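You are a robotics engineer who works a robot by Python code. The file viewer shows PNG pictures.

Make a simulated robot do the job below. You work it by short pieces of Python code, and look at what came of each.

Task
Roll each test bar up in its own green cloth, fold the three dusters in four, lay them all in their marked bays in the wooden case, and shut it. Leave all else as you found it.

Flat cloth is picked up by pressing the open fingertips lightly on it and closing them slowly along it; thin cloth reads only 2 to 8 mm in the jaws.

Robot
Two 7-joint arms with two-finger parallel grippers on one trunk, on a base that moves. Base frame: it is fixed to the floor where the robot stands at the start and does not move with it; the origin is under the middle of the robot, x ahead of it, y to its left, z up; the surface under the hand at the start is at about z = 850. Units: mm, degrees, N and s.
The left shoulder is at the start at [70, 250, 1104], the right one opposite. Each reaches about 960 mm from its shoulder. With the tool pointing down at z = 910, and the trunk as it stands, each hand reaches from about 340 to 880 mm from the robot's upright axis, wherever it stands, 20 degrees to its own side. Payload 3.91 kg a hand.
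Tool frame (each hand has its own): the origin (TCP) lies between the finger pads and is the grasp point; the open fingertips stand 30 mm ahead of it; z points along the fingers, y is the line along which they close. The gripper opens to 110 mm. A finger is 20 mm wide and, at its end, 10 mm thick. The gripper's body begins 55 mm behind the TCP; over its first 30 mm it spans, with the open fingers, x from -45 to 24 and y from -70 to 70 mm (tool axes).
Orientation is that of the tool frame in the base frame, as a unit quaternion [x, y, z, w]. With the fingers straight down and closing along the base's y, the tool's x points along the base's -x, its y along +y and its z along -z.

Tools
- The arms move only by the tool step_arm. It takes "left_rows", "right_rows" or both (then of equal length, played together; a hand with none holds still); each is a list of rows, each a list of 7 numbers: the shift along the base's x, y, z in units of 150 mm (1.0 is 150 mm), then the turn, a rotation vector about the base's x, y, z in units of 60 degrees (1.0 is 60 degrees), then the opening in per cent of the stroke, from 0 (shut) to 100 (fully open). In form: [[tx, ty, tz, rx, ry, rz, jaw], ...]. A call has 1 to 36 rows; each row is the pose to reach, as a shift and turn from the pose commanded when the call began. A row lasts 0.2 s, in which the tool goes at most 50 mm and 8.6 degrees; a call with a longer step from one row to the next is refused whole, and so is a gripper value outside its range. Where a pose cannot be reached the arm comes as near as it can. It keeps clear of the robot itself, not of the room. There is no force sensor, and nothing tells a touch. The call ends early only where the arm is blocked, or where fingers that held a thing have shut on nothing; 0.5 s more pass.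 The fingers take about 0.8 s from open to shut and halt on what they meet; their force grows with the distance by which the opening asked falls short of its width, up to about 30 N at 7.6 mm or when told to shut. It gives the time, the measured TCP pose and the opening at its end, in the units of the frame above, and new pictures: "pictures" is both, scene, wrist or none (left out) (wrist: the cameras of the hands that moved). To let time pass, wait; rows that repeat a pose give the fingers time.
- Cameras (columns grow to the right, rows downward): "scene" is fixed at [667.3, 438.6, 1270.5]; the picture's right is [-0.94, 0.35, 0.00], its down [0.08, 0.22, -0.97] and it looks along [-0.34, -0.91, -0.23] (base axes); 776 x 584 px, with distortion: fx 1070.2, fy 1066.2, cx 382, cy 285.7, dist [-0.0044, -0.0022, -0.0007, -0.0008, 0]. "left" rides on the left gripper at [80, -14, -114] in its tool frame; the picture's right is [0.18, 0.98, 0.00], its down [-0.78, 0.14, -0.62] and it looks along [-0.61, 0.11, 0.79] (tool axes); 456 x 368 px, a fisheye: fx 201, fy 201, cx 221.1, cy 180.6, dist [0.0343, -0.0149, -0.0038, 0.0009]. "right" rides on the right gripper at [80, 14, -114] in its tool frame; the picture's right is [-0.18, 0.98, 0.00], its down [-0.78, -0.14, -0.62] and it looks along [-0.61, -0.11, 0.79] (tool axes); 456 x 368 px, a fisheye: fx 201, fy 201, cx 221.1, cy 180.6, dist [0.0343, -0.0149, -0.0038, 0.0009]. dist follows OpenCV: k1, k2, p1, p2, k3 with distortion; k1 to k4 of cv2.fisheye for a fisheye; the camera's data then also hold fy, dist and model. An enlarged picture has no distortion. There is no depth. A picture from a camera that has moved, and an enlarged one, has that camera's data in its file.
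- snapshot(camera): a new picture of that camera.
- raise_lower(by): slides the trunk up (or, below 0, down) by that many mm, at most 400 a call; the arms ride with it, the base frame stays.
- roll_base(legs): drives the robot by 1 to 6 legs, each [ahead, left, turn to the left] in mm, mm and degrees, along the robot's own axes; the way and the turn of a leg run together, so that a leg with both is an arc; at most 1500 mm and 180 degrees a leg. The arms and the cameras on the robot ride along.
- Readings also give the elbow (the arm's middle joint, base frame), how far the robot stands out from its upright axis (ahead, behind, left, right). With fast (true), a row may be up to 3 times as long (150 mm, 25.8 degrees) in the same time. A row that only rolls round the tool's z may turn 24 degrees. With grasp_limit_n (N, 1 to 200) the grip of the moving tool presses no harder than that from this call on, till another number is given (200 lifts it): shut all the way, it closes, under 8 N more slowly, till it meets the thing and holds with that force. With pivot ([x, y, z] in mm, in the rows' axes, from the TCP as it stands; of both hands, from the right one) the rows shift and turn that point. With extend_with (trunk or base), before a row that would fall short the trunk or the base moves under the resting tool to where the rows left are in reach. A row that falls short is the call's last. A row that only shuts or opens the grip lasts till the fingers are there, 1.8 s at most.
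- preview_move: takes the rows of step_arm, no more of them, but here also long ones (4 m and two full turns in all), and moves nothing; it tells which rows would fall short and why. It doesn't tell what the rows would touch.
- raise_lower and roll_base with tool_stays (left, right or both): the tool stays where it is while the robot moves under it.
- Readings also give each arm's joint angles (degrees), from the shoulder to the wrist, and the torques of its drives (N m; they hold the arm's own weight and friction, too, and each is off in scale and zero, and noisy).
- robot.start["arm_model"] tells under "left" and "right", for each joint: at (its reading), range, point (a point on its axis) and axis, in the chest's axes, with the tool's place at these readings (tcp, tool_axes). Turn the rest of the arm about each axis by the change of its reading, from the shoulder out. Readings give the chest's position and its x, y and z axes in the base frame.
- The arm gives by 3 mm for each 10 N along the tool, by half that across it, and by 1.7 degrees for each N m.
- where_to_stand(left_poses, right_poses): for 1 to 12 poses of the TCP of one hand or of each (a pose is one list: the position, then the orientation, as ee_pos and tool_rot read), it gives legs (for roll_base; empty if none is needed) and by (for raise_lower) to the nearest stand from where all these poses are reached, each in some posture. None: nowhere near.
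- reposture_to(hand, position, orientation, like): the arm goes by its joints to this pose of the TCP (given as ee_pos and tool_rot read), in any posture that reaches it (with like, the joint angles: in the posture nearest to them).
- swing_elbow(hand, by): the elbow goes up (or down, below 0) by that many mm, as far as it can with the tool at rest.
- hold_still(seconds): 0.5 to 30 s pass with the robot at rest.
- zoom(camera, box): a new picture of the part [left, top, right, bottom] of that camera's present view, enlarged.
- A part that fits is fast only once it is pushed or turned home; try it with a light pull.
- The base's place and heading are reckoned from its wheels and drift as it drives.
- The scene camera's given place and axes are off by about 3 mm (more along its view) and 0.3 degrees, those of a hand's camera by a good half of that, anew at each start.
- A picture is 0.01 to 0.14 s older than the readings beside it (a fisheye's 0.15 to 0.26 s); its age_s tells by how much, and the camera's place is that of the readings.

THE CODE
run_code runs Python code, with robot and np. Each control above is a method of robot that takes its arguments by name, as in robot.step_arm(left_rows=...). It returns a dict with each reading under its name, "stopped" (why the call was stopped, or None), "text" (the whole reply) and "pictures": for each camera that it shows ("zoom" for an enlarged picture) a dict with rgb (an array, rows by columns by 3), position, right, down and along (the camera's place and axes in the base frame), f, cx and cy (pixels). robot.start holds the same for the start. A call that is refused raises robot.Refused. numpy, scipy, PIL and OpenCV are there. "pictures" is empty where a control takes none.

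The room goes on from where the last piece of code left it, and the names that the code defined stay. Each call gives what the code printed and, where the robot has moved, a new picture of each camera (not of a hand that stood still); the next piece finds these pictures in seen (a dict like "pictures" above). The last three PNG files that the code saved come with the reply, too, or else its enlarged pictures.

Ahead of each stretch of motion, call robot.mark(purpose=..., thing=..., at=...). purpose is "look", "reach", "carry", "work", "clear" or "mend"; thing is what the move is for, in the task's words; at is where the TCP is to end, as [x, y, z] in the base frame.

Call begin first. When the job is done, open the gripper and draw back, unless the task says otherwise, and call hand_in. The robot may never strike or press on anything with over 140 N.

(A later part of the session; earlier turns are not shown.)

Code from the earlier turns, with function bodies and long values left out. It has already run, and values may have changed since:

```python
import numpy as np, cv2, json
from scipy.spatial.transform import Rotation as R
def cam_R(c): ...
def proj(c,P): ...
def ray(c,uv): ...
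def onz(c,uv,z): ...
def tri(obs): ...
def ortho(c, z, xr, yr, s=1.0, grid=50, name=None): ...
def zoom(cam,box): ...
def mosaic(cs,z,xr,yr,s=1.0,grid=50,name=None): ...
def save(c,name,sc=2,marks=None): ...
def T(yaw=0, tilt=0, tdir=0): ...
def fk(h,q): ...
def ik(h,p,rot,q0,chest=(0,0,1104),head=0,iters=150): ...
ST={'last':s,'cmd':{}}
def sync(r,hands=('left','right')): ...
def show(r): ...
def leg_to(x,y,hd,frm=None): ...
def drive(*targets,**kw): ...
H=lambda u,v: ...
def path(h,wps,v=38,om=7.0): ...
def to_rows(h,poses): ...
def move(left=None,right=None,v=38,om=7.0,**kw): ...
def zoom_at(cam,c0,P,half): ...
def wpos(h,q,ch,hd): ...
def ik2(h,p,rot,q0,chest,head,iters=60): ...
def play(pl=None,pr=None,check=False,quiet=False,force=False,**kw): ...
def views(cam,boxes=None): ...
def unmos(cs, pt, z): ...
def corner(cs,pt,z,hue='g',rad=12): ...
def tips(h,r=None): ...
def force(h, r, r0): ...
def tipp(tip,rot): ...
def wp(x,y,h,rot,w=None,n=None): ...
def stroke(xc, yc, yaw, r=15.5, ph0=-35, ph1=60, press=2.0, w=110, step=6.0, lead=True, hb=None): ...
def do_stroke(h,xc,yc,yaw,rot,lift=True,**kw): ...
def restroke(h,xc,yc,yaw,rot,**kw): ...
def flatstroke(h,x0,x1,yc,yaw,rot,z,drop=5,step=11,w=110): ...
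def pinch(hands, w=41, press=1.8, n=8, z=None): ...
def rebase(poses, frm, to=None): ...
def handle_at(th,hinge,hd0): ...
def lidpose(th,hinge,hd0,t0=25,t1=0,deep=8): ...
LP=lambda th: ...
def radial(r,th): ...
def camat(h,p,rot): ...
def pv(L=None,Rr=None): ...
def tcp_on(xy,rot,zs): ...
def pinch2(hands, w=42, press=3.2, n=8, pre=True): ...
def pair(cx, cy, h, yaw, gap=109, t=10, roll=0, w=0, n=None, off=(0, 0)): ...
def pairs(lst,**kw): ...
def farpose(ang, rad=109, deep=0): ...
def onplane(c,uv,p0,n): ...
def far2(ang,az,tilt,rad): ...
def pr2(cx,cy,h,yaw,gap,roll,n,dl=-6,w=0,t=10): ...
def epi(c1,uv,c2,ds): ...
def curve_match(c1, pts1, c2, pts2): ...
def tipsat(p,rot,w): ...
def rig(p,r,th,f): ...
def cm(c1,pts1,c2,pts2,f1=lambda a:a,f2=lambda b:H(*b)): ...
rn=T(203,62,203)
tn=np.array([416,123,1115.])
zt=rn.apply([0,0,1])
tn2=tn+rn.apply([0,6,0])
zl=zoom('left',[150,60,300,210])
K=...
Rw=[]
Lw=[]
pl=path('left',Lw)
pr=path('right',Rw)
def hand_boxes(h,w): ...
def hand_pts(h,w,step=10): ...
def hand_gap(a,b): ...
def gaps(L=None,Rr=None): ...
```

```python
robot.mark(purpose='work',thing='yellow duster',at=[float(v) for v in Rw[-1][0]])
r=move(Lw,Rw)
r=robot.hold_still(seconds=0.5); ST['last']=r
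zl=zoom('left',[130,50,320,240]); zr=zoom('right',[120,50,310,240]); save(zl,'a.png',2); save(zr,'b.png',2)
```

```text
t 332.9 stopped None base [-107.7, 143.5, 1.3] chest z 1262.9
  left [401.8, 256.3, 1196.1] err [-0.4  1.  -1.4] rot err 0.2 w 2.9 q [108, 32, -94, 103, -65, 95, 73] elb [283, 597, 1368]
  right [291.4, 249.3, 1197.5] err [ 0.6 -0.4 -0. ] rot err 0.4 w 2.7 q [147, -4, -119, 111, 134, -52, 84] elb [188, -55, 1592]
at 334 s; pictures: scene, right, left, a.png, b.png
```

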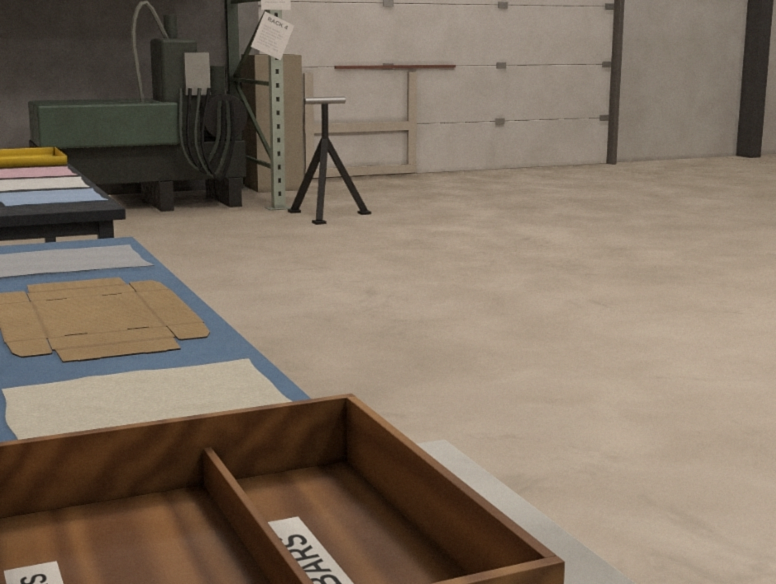

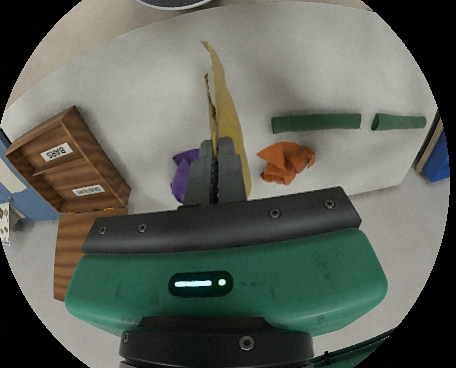

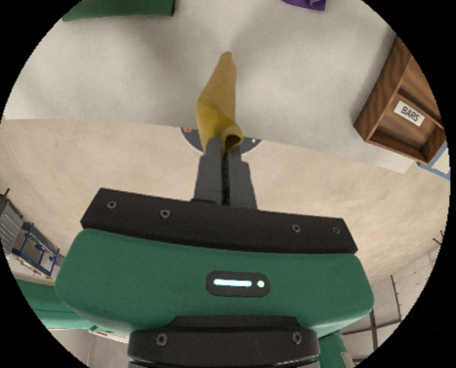

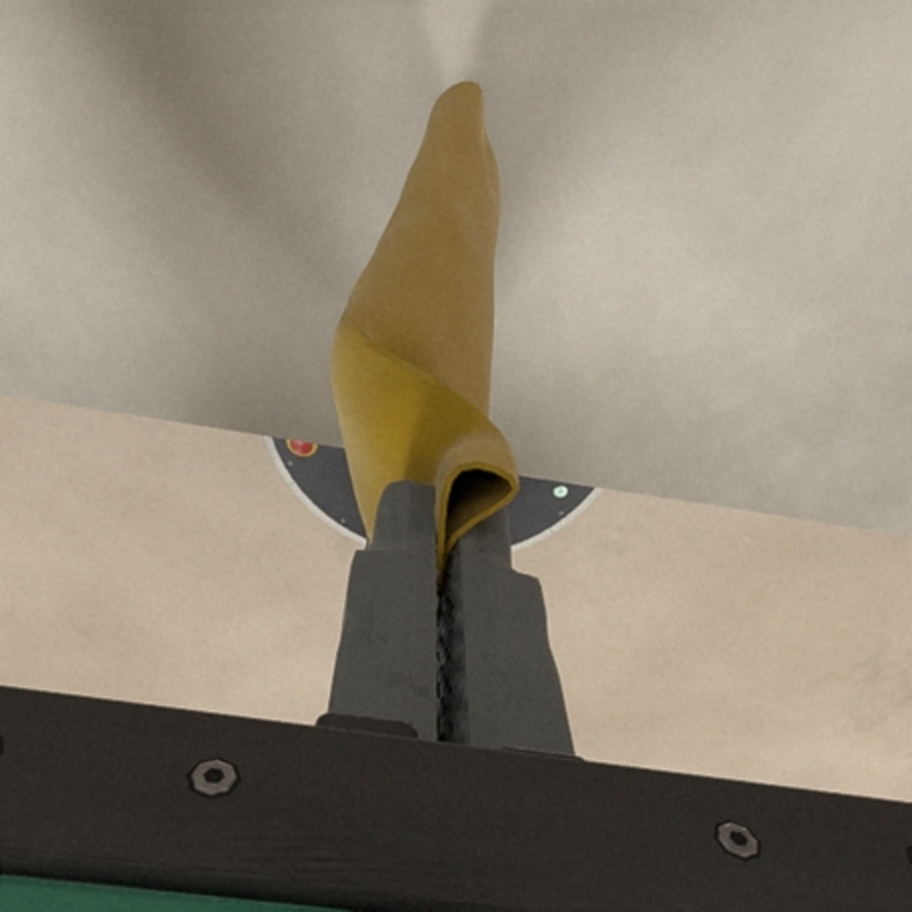

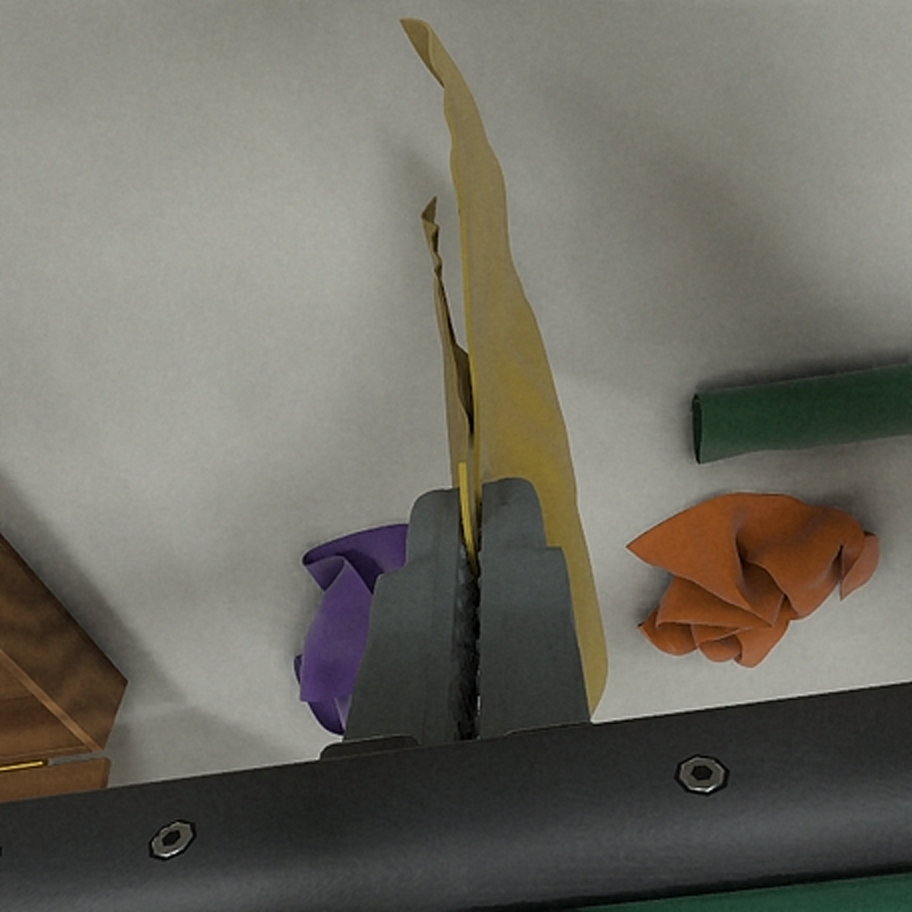

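```python
tR=np.array([296,250,1168.]); tL=np.array([397,255,1167.])
def onsphere(c,uv,ctr,rad):
    d=ray(c,uv)[0]; o=np.array(c['position'])-ctr; b=o@d; t=-b+np.sqrt(b*b-o@o+rad*rad); return (np.array(c['position'])+t*d).round(0)
print('c1',onsphere(zr,H(402,18),tR,272),'c2',onsphere(zr,H(435,197),tR,280),'crease end',onsphere(zl,H(465,83),tL,277),'kink',onsphere(zl,H(340,325),tL,70))
cr=robot.snapshot(camera='right')['pictures']['right']; cl=robot.snapshot(camera='left')['pictures']['left']
save(zoom('right',[180,30,260,110]),'a.png',2); save(zoom('left',[185,40,265,120]),'b.png',2)
```

```text
c1 [246. 226. 902.] c2 [315. 227. 890.] crease end [418. 256. 891.] kink [ 404.  285. 1104.]
at 334 s; pictures: a.png, b.png
```

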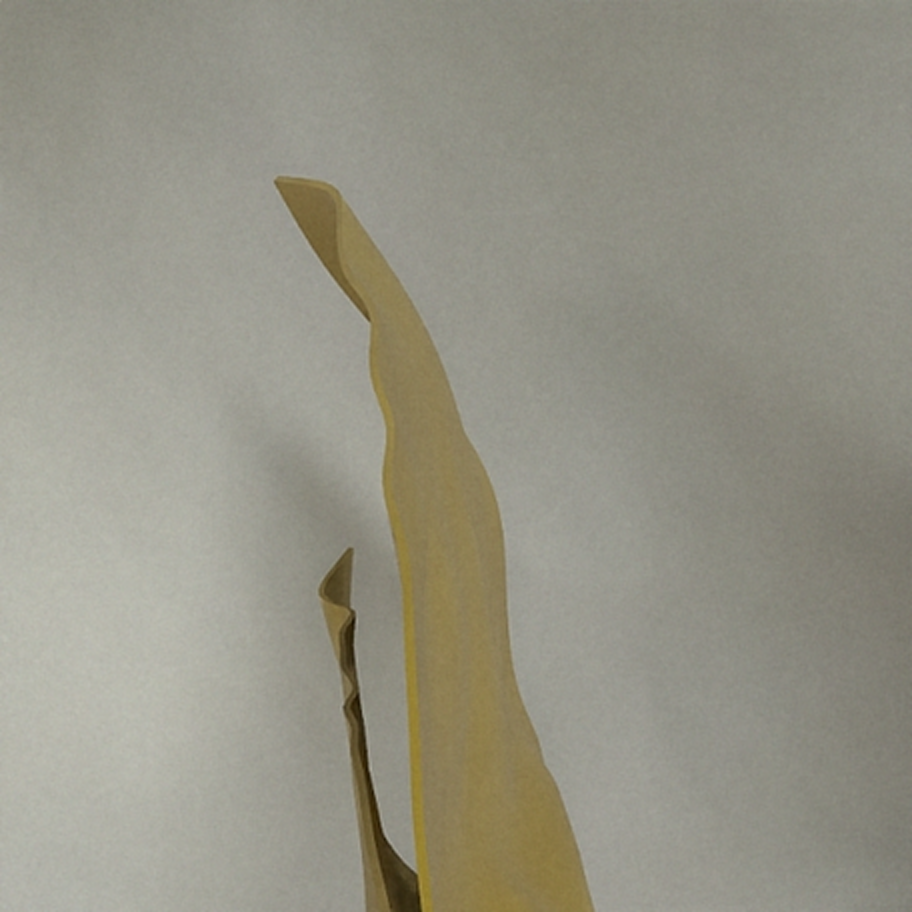

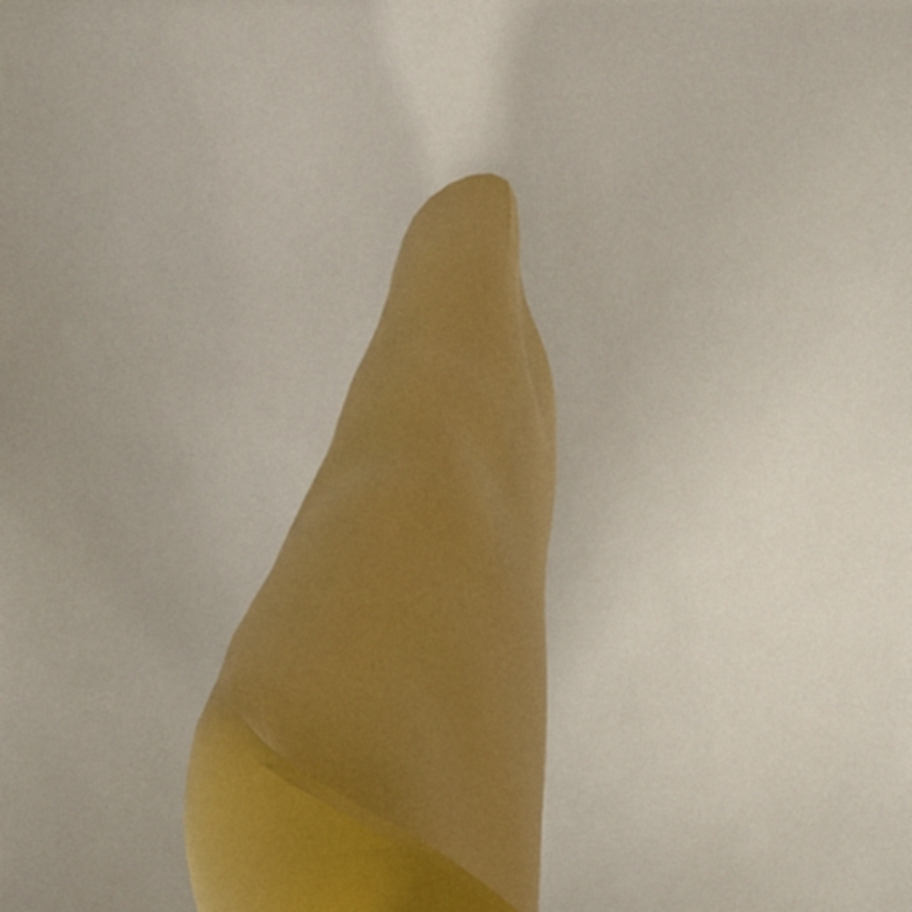

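```python
a=T(3,12,3); b=T(183,-3,183)
Rw=[(tipp([293,250,1168],a),a,0,4)]; Lw=[(tipp([403,255.5,1178],b),b,0,4)]
print(gaps(Lw,Rw))
r=move(Lw,Rw)
zl=zoom('left',[130,30,320,220]); zr=zoom('right',[120,20,310,210]); save(zl,'a.png',2); save(zr,'b.png',2)
```

```text
[36, 34, 32, 30]
t 334.9 stopped None base [-107.7, 143.5, 1.3] chest z 1262.9
  left [399.0, 256.8, 1206.4] err [-2.4  1.4 -1.6] rot err 0.3 w 2.9 q [111, 34, -94, 110, -74, 91, 78] elb [271, 607, 1384]
  right [288.9, 249.6, 1197.7] err [ 2.1 -0.1  0.4] rot err 0.5 w 2.7 q [149, -5, -120, 112, 132, -50, 86] elb [177, -50, 1599]
at 335 s; pictures: scene, left, a.png, b.png
```

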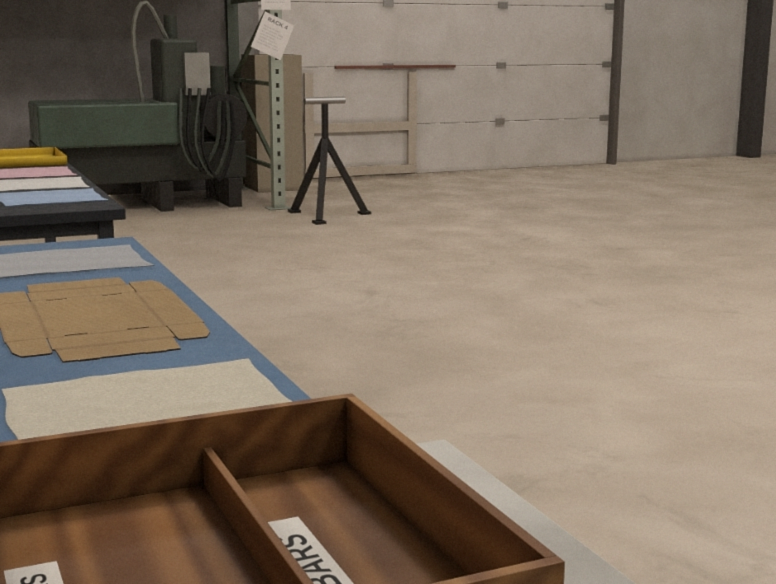

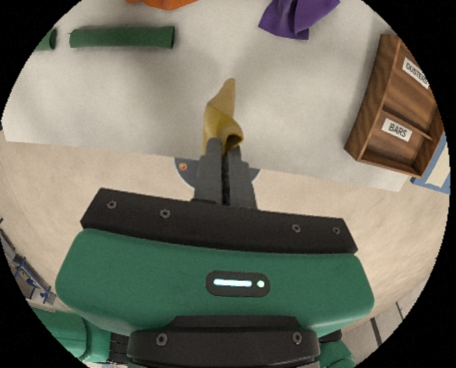

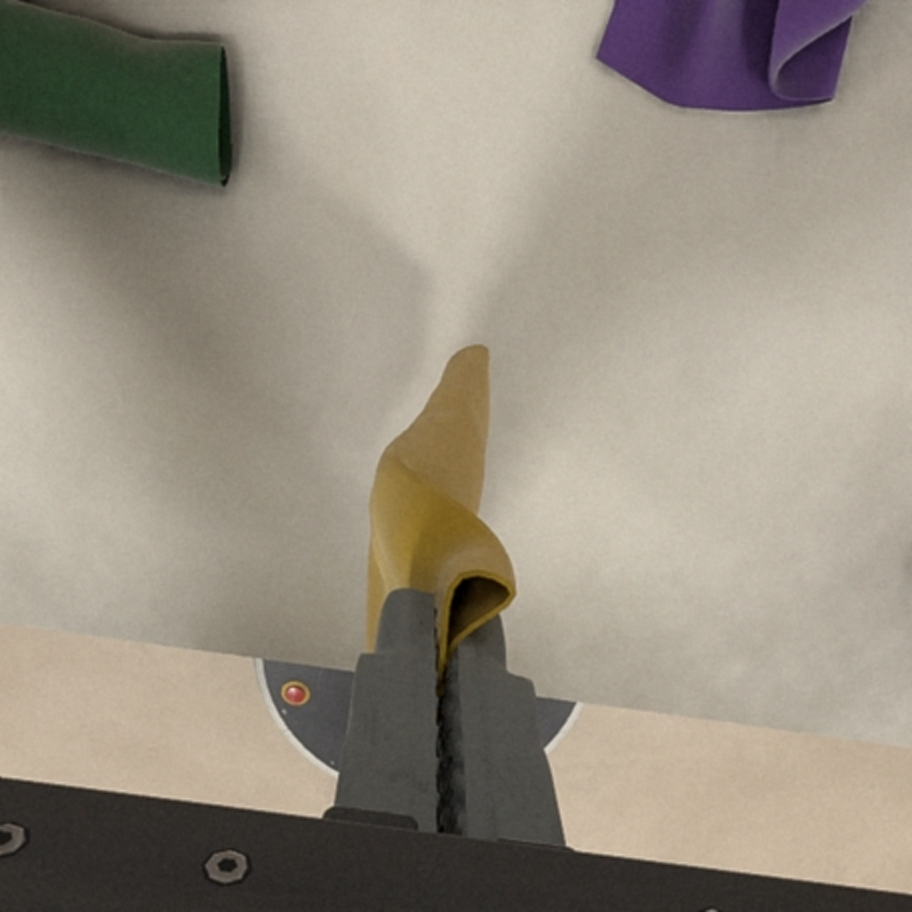

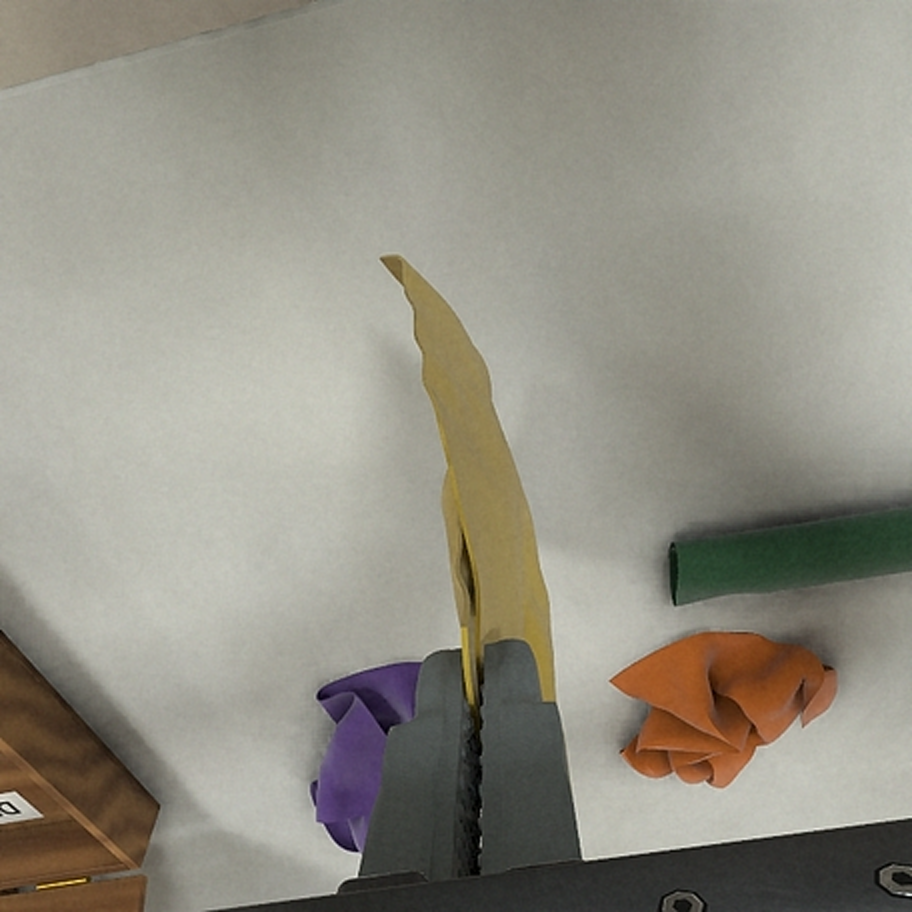

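```python
def pr3(cx,cy,h,yaw,gap,roll,n,tl=6,tr=10,dl=0,wl=0,wr=0):
    u=np.array([np.cos(np.radians(yaw)),np.sin(np.radians(yaw)),0]); Q=R.from_rotvec(u*np.radians(roll))
    a=np.array([cx,cy,0])+u*gap/2; b=np.array([cx,cy,0])-u*gap/2
    return wp(a[0],a[1],h+dl,Q*T(180+yaw,tl,180+yaw),wl,n),wp(b[0],b[1],h,Q*T(yaw,tr,yaw),wr,n)
seq=[(347,360,312,3,101,0,5),(347,325,272,3,101,4,3),(347,250,222,3,101,10,3),(347,160,150,3,101,16,4),(347,80,75,3,101,22,4),(347,25,32,3,101,25,3),(347,-8,20,3,101,25,3)]
ps=[pr3(*s) for s in seq]; Lw=[p[0] for p in ps]; Rw=[p[1] for p in ps]
robot.mark(purpose='mend',thing='yellow duster',at=[float(v) for v in Rw[-1][0]])
r=move(Lw,Rw)
VL=views('left',[[40,50,250,260],[60,90,180,210]]); VR=views('right',[[180,20,400,240],[250,50,370,170]])
a=mosaic(VL,853,(180,520),(-80,340),2.2,50,'a.png'); b=mosaic(VR,853,(180,520),(-80,340),2.2,50,'b.png')
```

```text
t 340.9 stopped None base [-107.7, 143.5, 1.2] chest z 1263.8
  left [401.7, -17.6, 894.6] err [ 0.5  0.2 -0.9] rot err 0.3 w 2.9 q [81, -22, -114, 54, -84, 94, 80] elb [316, 237, 1201]
  right [292.4, -24.0, 895.4] err [ 0.4 -0.6  0.1] rot err 0.2 w 2.7 q [86, 57, -125, 131, 52, -38, 88] elb [202, -427, 1238]
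at 341 s; pictures: scene, right, left, a.png, b.png
```

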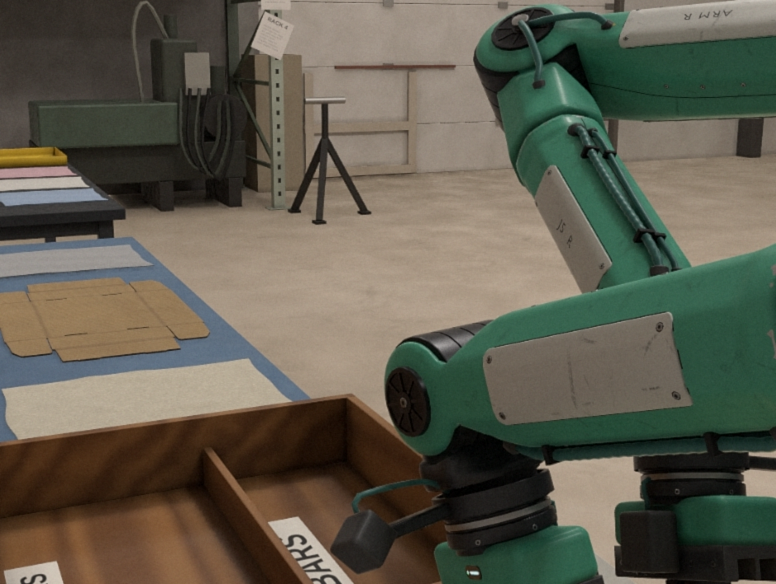

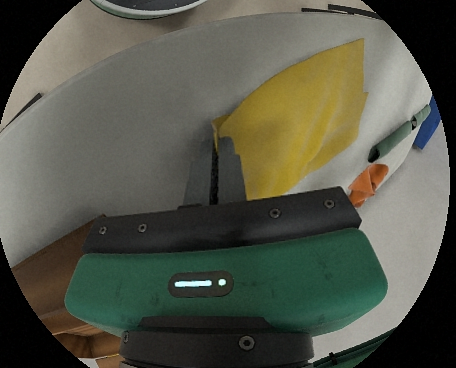

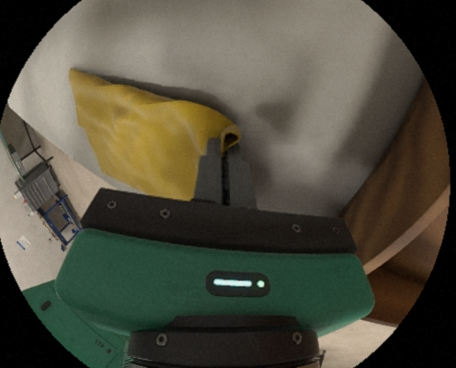

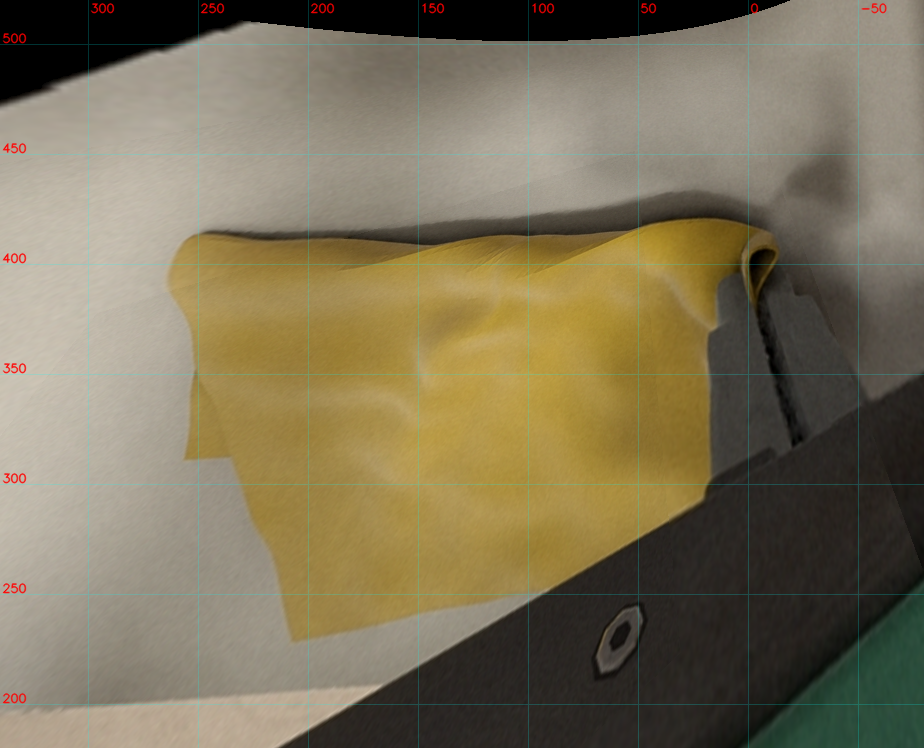

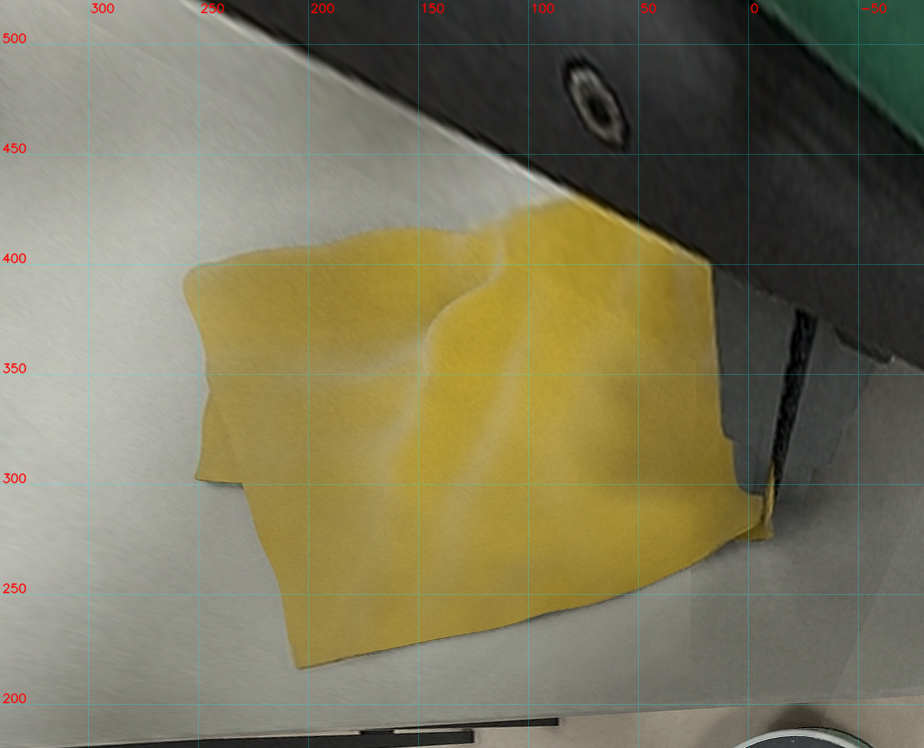

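```python
save(zoom('right',[195,75,295,175]),'a.png',2); save(zoom('right',[200,20,390,210]),'b.png',2); save(zoom('left',[55,50,245,240]),'c.png',2)
```

```text
at 341 s; pictures: a.png, b.png, c.png
```

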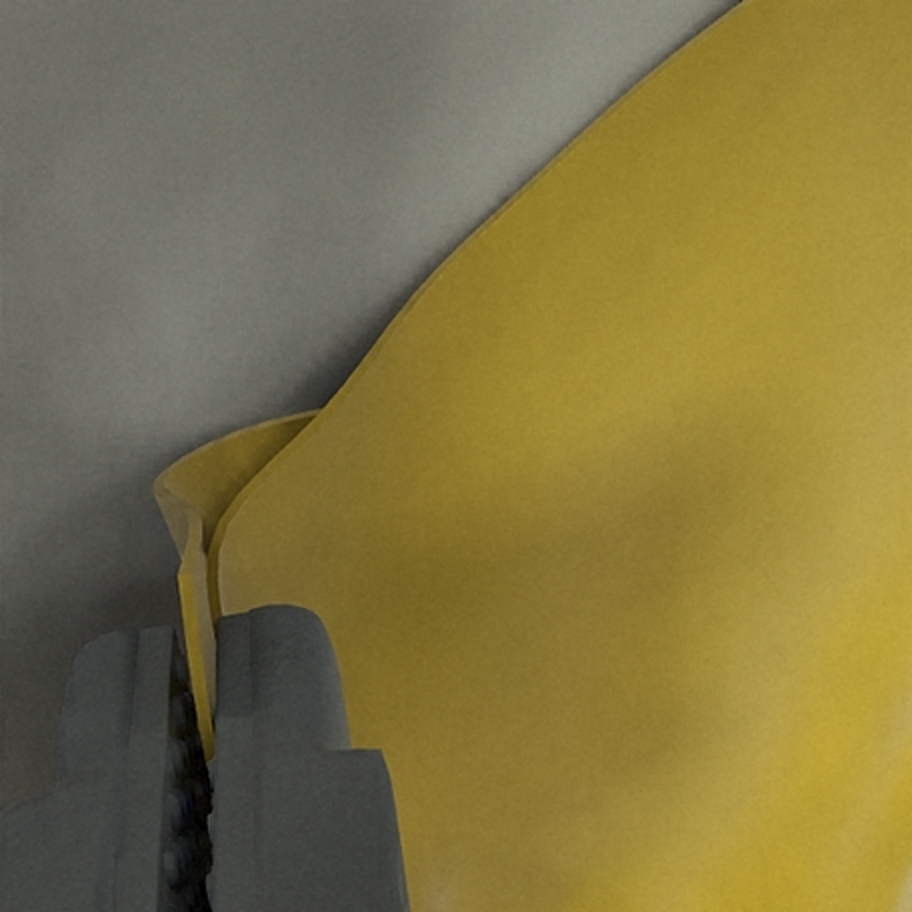

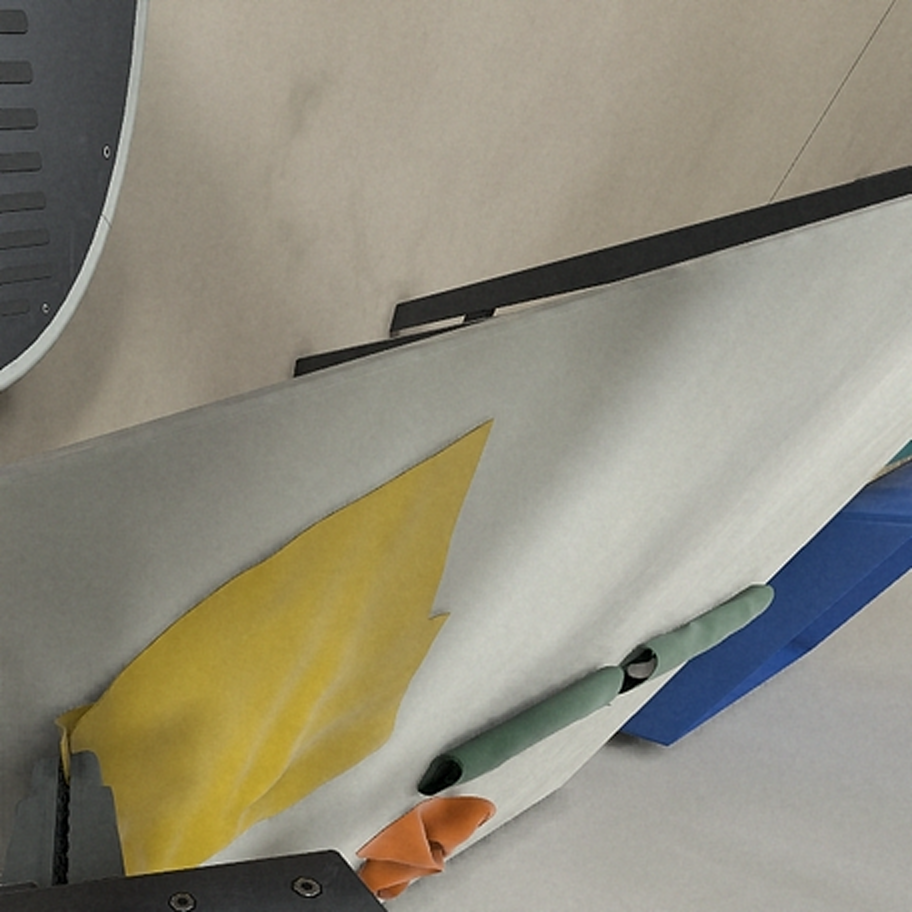

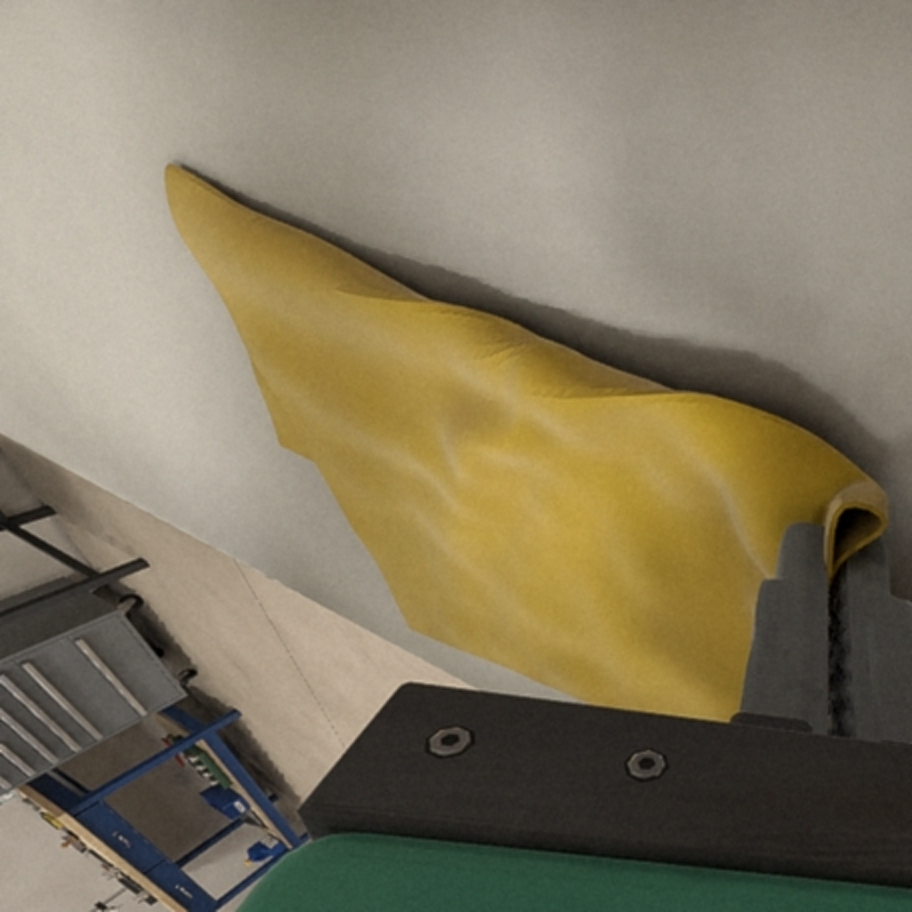

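```python
pR,rR,_=ST['cmd']['right']; pL,rL,_=ST['cmd']['left']
Rw=[(pR,rR,26,2),(pR+rR.apply([0,0,-62])+[0,-8,0],rR,34,3),wp(300,-45,115,T(100),42,14)]
Lw=[(pL,rL,26,2),(pL+rL.apply([0,0,-50])+[0,-8,0],rL,34,3),wp(385,90,125,T(160),42,6),wp(285,200,115,T(105),42,8)]
print(gaps(Lw,Rw)); move(Lw,Rw,check=True)
robot.mark(purpose='mend',thing='yellow duster',at=[float(v) for v in Rw[-1][0]])
r=move(Lw,Rw)
VL=views('left'); VR=views('right')
a=mosaic(VL,851,(180,520),(-130,320),2.0,50,'a.png'); b=mosaic(VR,851,(180,520),(-130,320),2.0,50,'b.png')
```

```text
[32, 32, 36, 45, 49, 47, 43, 47, 46, 56, 74, 81, 84, 93, 109, 117, 109, 107, 106, 103, 99, 96, 94]
23 rows: left hand would fall short: row 5 (row 5: joint 2 at its end (1 is at the shoulder); short by 17.0 mm and 0.0 degrees; another posture of the arm reaches the last pose; with extend_with the robot looks for a place from which the rows are in reach)
Traceback (most recent call last):
  File "code135", line 6, in <module>
    r=move(Lw,Rw)
  File "code11", line 43, in move
    return play(path('left',left,v,om) if left else None,path('right',right,v,om) if right else None,**kw)
  File "code18", line 9, in play
    if 'every row is in reach' not in pv and not force: raise RuntimeError('preview: '+pv)
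                                                        ^^^^^^^^^^^^^^^^^^^^^^^^^^^^^^^^^^
RuntimeError: preview: left hand would fall short: row 5 (row 5: joint 2 at its end (1 is at the shoulder); short by 17.0 mm and 0.0 degrees; another posture of the arm reaches the last pose; with extend_with the robot looks for a place from which the rows are in reach)
at 341 s; pictures: scene
```

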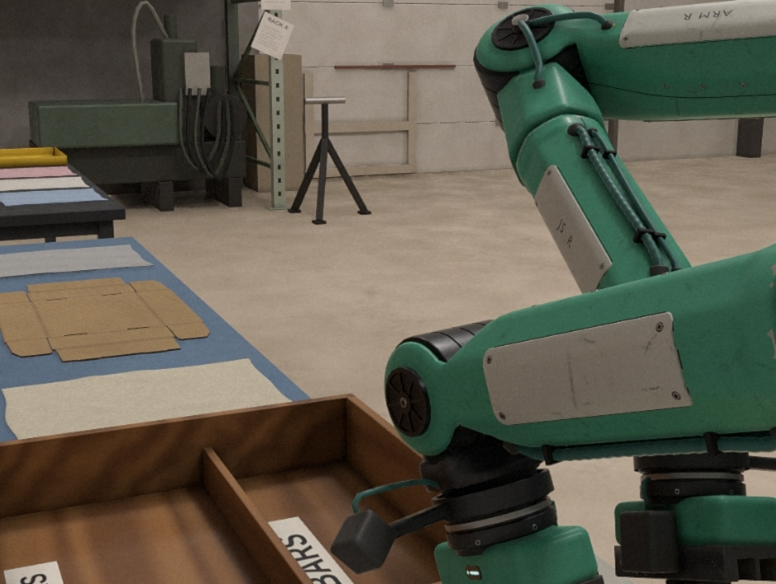

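```python
Lw=[(pL,rL,26,2),wp(397,-12,68,R.from_euler('x',12,degrees=True)*T(180,4,183),34,3),wp(385,90,125,T(160),42,6),wp(285,200,115,T(105),42,8)]
print(gaps(Lw,Rw))
r=move(Lw,Rw)
VL=views('left'); VR=views('right')
a=mosaic(VL,851,(180,520),(-130,320),2.0,50,'a.png'); b=mosaic(VR,851,(180,520),(-130,320),2.0,50,'b.png')
```

```text
[32, 32, 34, 38, 39, 38, 47, 43, 47, 61, 74, 80, 83, 87, 98, 113, 111, 106, 103, 103, 99, 96, 94]
t 346.3 stopped None base [-107.7, 143.5, 1.3] chest z 1262.7
  left [285.2, 200.7, 993.1] err [ 0.2  0.7 -0.4] rot err 0.3 w 40.9 q [94, 25, -108, 126, -96, 74, 24] elb [320, 556, 1286]
  right [300.3, -45.0, 992.7] err [ 0.3  0.  -0.8] rot err 0.4 w 40.7 q [108, 47, -126, 133, 84, -65, -15] elb [248, -378, 1341]
at 346 s; pictures: scene, right, left, a.png, b.png
```

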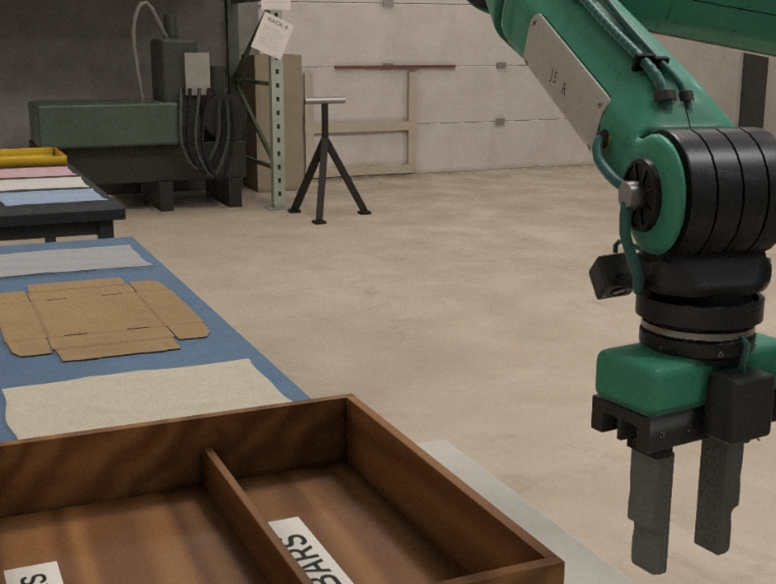

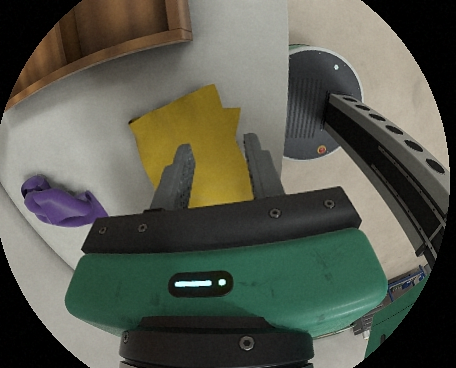

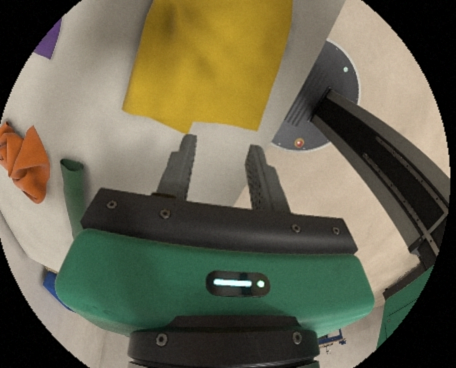

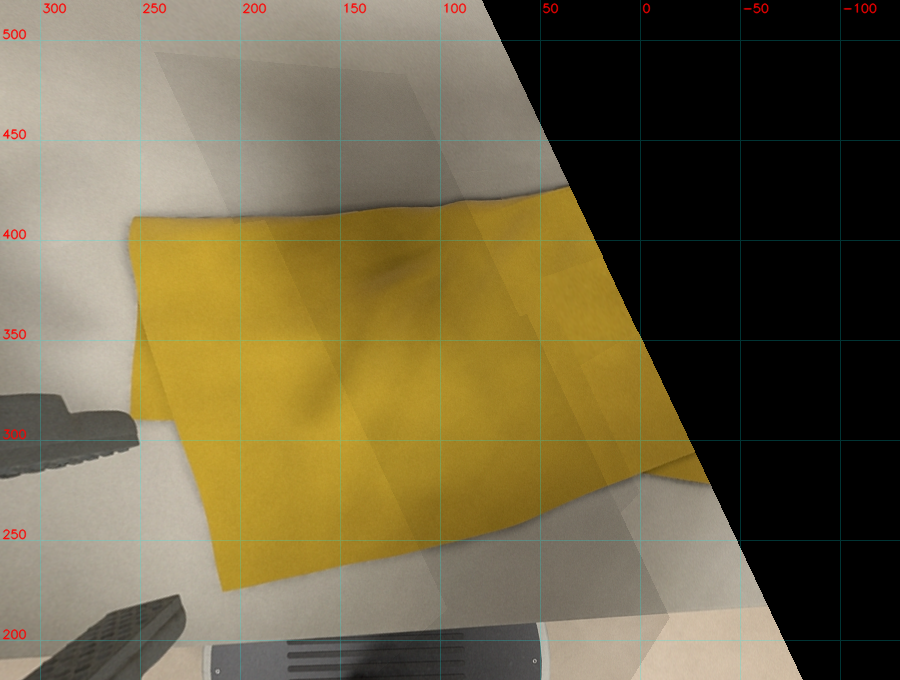

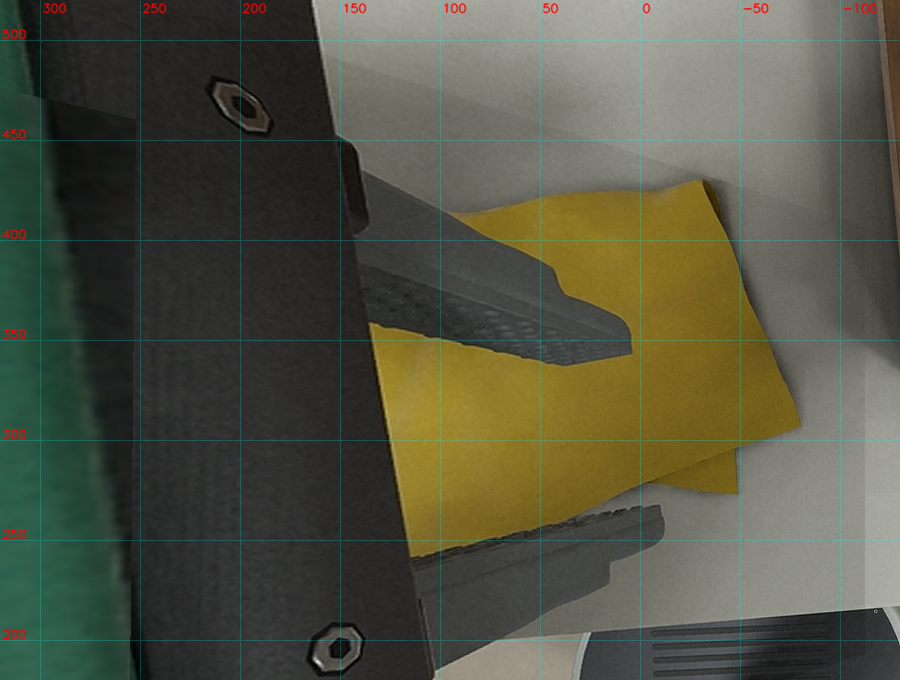

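```python
def uv_(a): return np.array([np.cos(np.radians(a)),np.sin(np.radians(a))])
hp={'right':(np.array([307,-80])+32*uv_(21)+6*uv_(111),T(111),16*uv_(21)),'left':(np.array([225,209])+32*uv_(14)-10*uv_(104),T(104),16*uv_(14))}
print({h:v[0].round() for h,v in hp.items()})
move([([*hp['left'][0],880],T(104),42,4)],[([*hp['right'][0],880],T(111),42,4)],check=True)
robot.mark(purpose='mend',thing='yellow duster',at=[*map(float,hp['right'][0]),877.])
try:
    r=pinch(hp,w=42,press=2.8,z={'left':878.2,'right':879})
except RuntimeError as e: print(e)
```

```text
{'right': array([335., -63.]), 'left': array([258., 207.])}
4 rows: every row is in reach
right z 879.6 err 3.4 [-0.1 -4.1 11.6]
left z 877.9 err 2.5 [0.1 3.1 9.9]
t 351.3 stopped None base [-107.7, 143.5, 1.3] chest z 1265.4
  left [273.2, 211.3, 878.2] err [-0.8  0.4  2.8] rot err 0.4 w 3.8 q [84, 24, -118, 121, -112, 68, 25] elb [320, 550, 1215]
  right [349.3, -57.0, 879.5] err [-0.4  0.2  3.3] rot err 0.6 w 6.1 q [90, 45, -123, 118, 73, -61, -33] elb [266, -369, 1255]
at 351 s; pictures: scene, right, left
```

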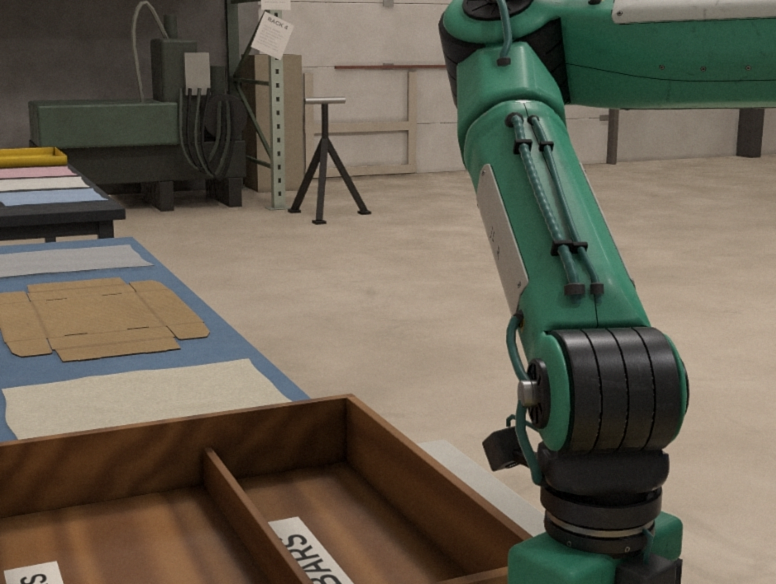

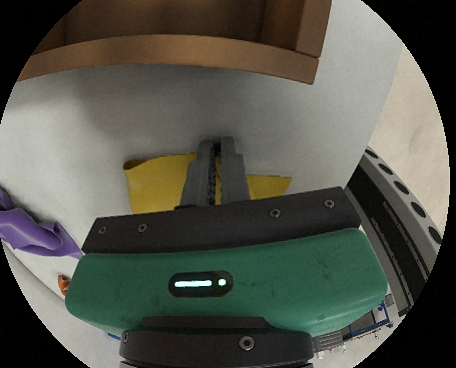

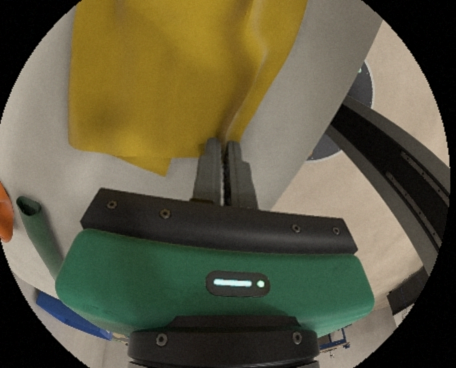

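```python
Rw=[wp(354,-54,25,T(107),0,2),wp(372,-54,62,T(98),0,3),wp(402,-54,86,T(86),0,4)]
Lw=[wp(288,213,30,T(102),0,2),wp(360,221,78,T(94),0,3),wp(448,220,94,T(84),0,4)]
robot.mark(purpose='mend',thing='yellow duster',at=[float(v) for v in Rw[-1][0]])
r=move(Lw,Rw)
VL=views('left',[[0,0,456,200],[230,60,380,210],[100,20,280,200]]); VR=views('right',[[0,0,456,200],[230,60,380,210],[100,40,280,220]])
a=mosaic(VL,850,(200,540),(-130,320),2.0,50,'a.png'); b=mosaic(VR,850,(200,540),(-130,320),2.0,50,'b.png')
```

```text
t 353.6 stopped None base [-107.7, 143.5, 1.3] chest z 1266.1
  left [448.9, 220.3, 971.4] err [ 0.9  0.3 -1.1] rot err 0.5 w 2.5 q [93, 24, -110, 99, -90, 71, -23] elb [322, 551, 1281]
  right [402.4, -54.7, 964.2] err [ 0.4 -0.7 -0.3] rot err 0.1 w 2.1 q [98, 46, -117, 115, 85, -68, -16] elb [263, -370, 1296]
at 354 s; pictures: scene, right, left, a.png, b.png
```

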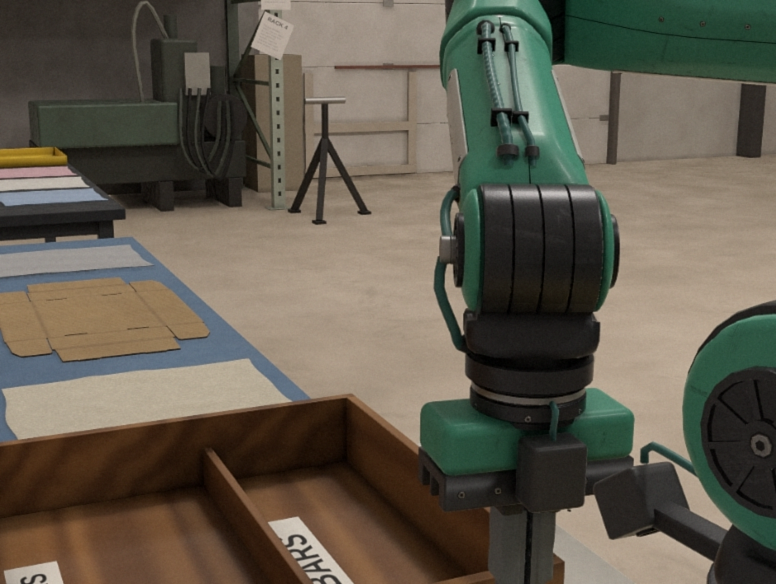

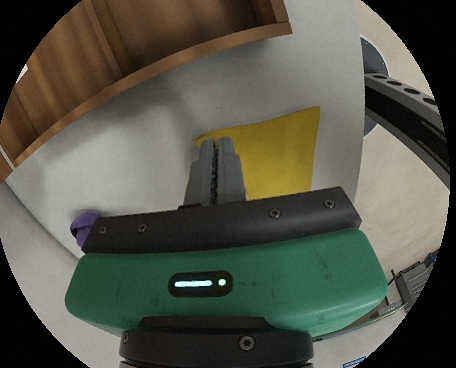

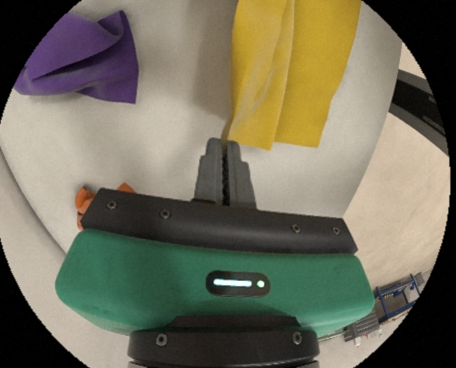

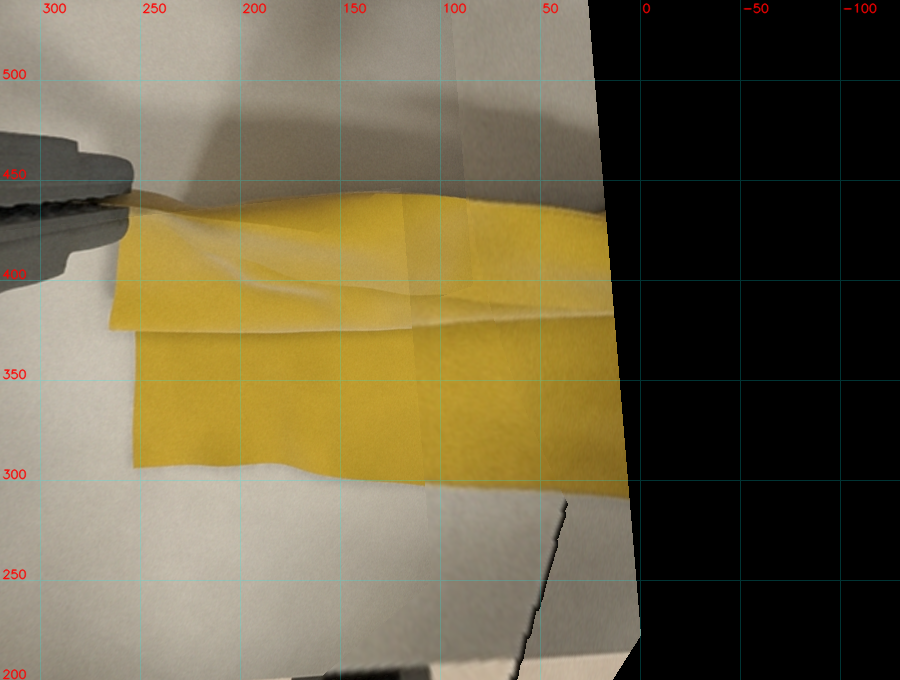

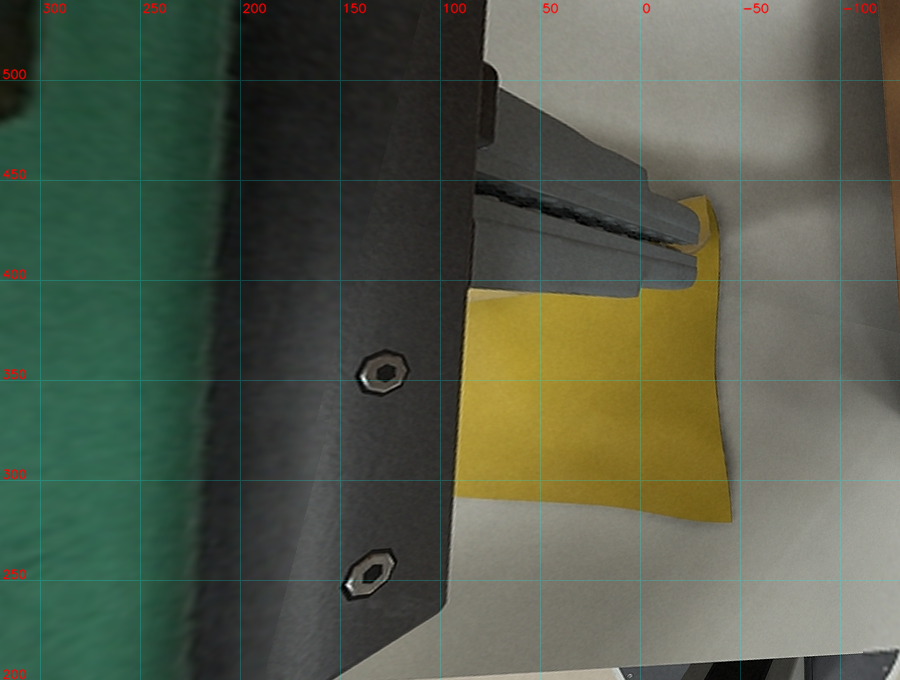

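```python
Rw=[wp(410,-54,100,T(84),0,4)]
Lw=[wp(470,215,126,T(82),0,4)]
r=move(Lw,Rw)
VL=views('left',[[0,0,456,200],[230,60,380,210],[100,20,280,200]]); VR=views('right',[[0,0,456,200],[230,60,380,210],[100,40,280,220]])
a=mosaic(VL,850,(200,540),(-130,320),2.0,50,'a.png'); b=mosaic(VR,850,(200,540),(-130,320),2.0,50,'b.png')
```

```text
t 355.6 stopped None base [-107.7, 143.5, 1.3] chest z 1266.1
  left [470.5, 216.0, 1003.3] err [ 0.5  1.  -1.2] rot err 0.4 w 2.5 q [95, 23, -107, 96, -87, 74, -28] elb [324, 545, 1295]
  right [410.7, -54.3, 978.1] err [ 0.7 -0.3 -0.4] rot err 0.3 w 2.1 q [98, 46, -116, 114, 87, -70, -15] elb [263, -370, 1301]
at 356 s; pictures: scene, right, left, a.png, b.png
```

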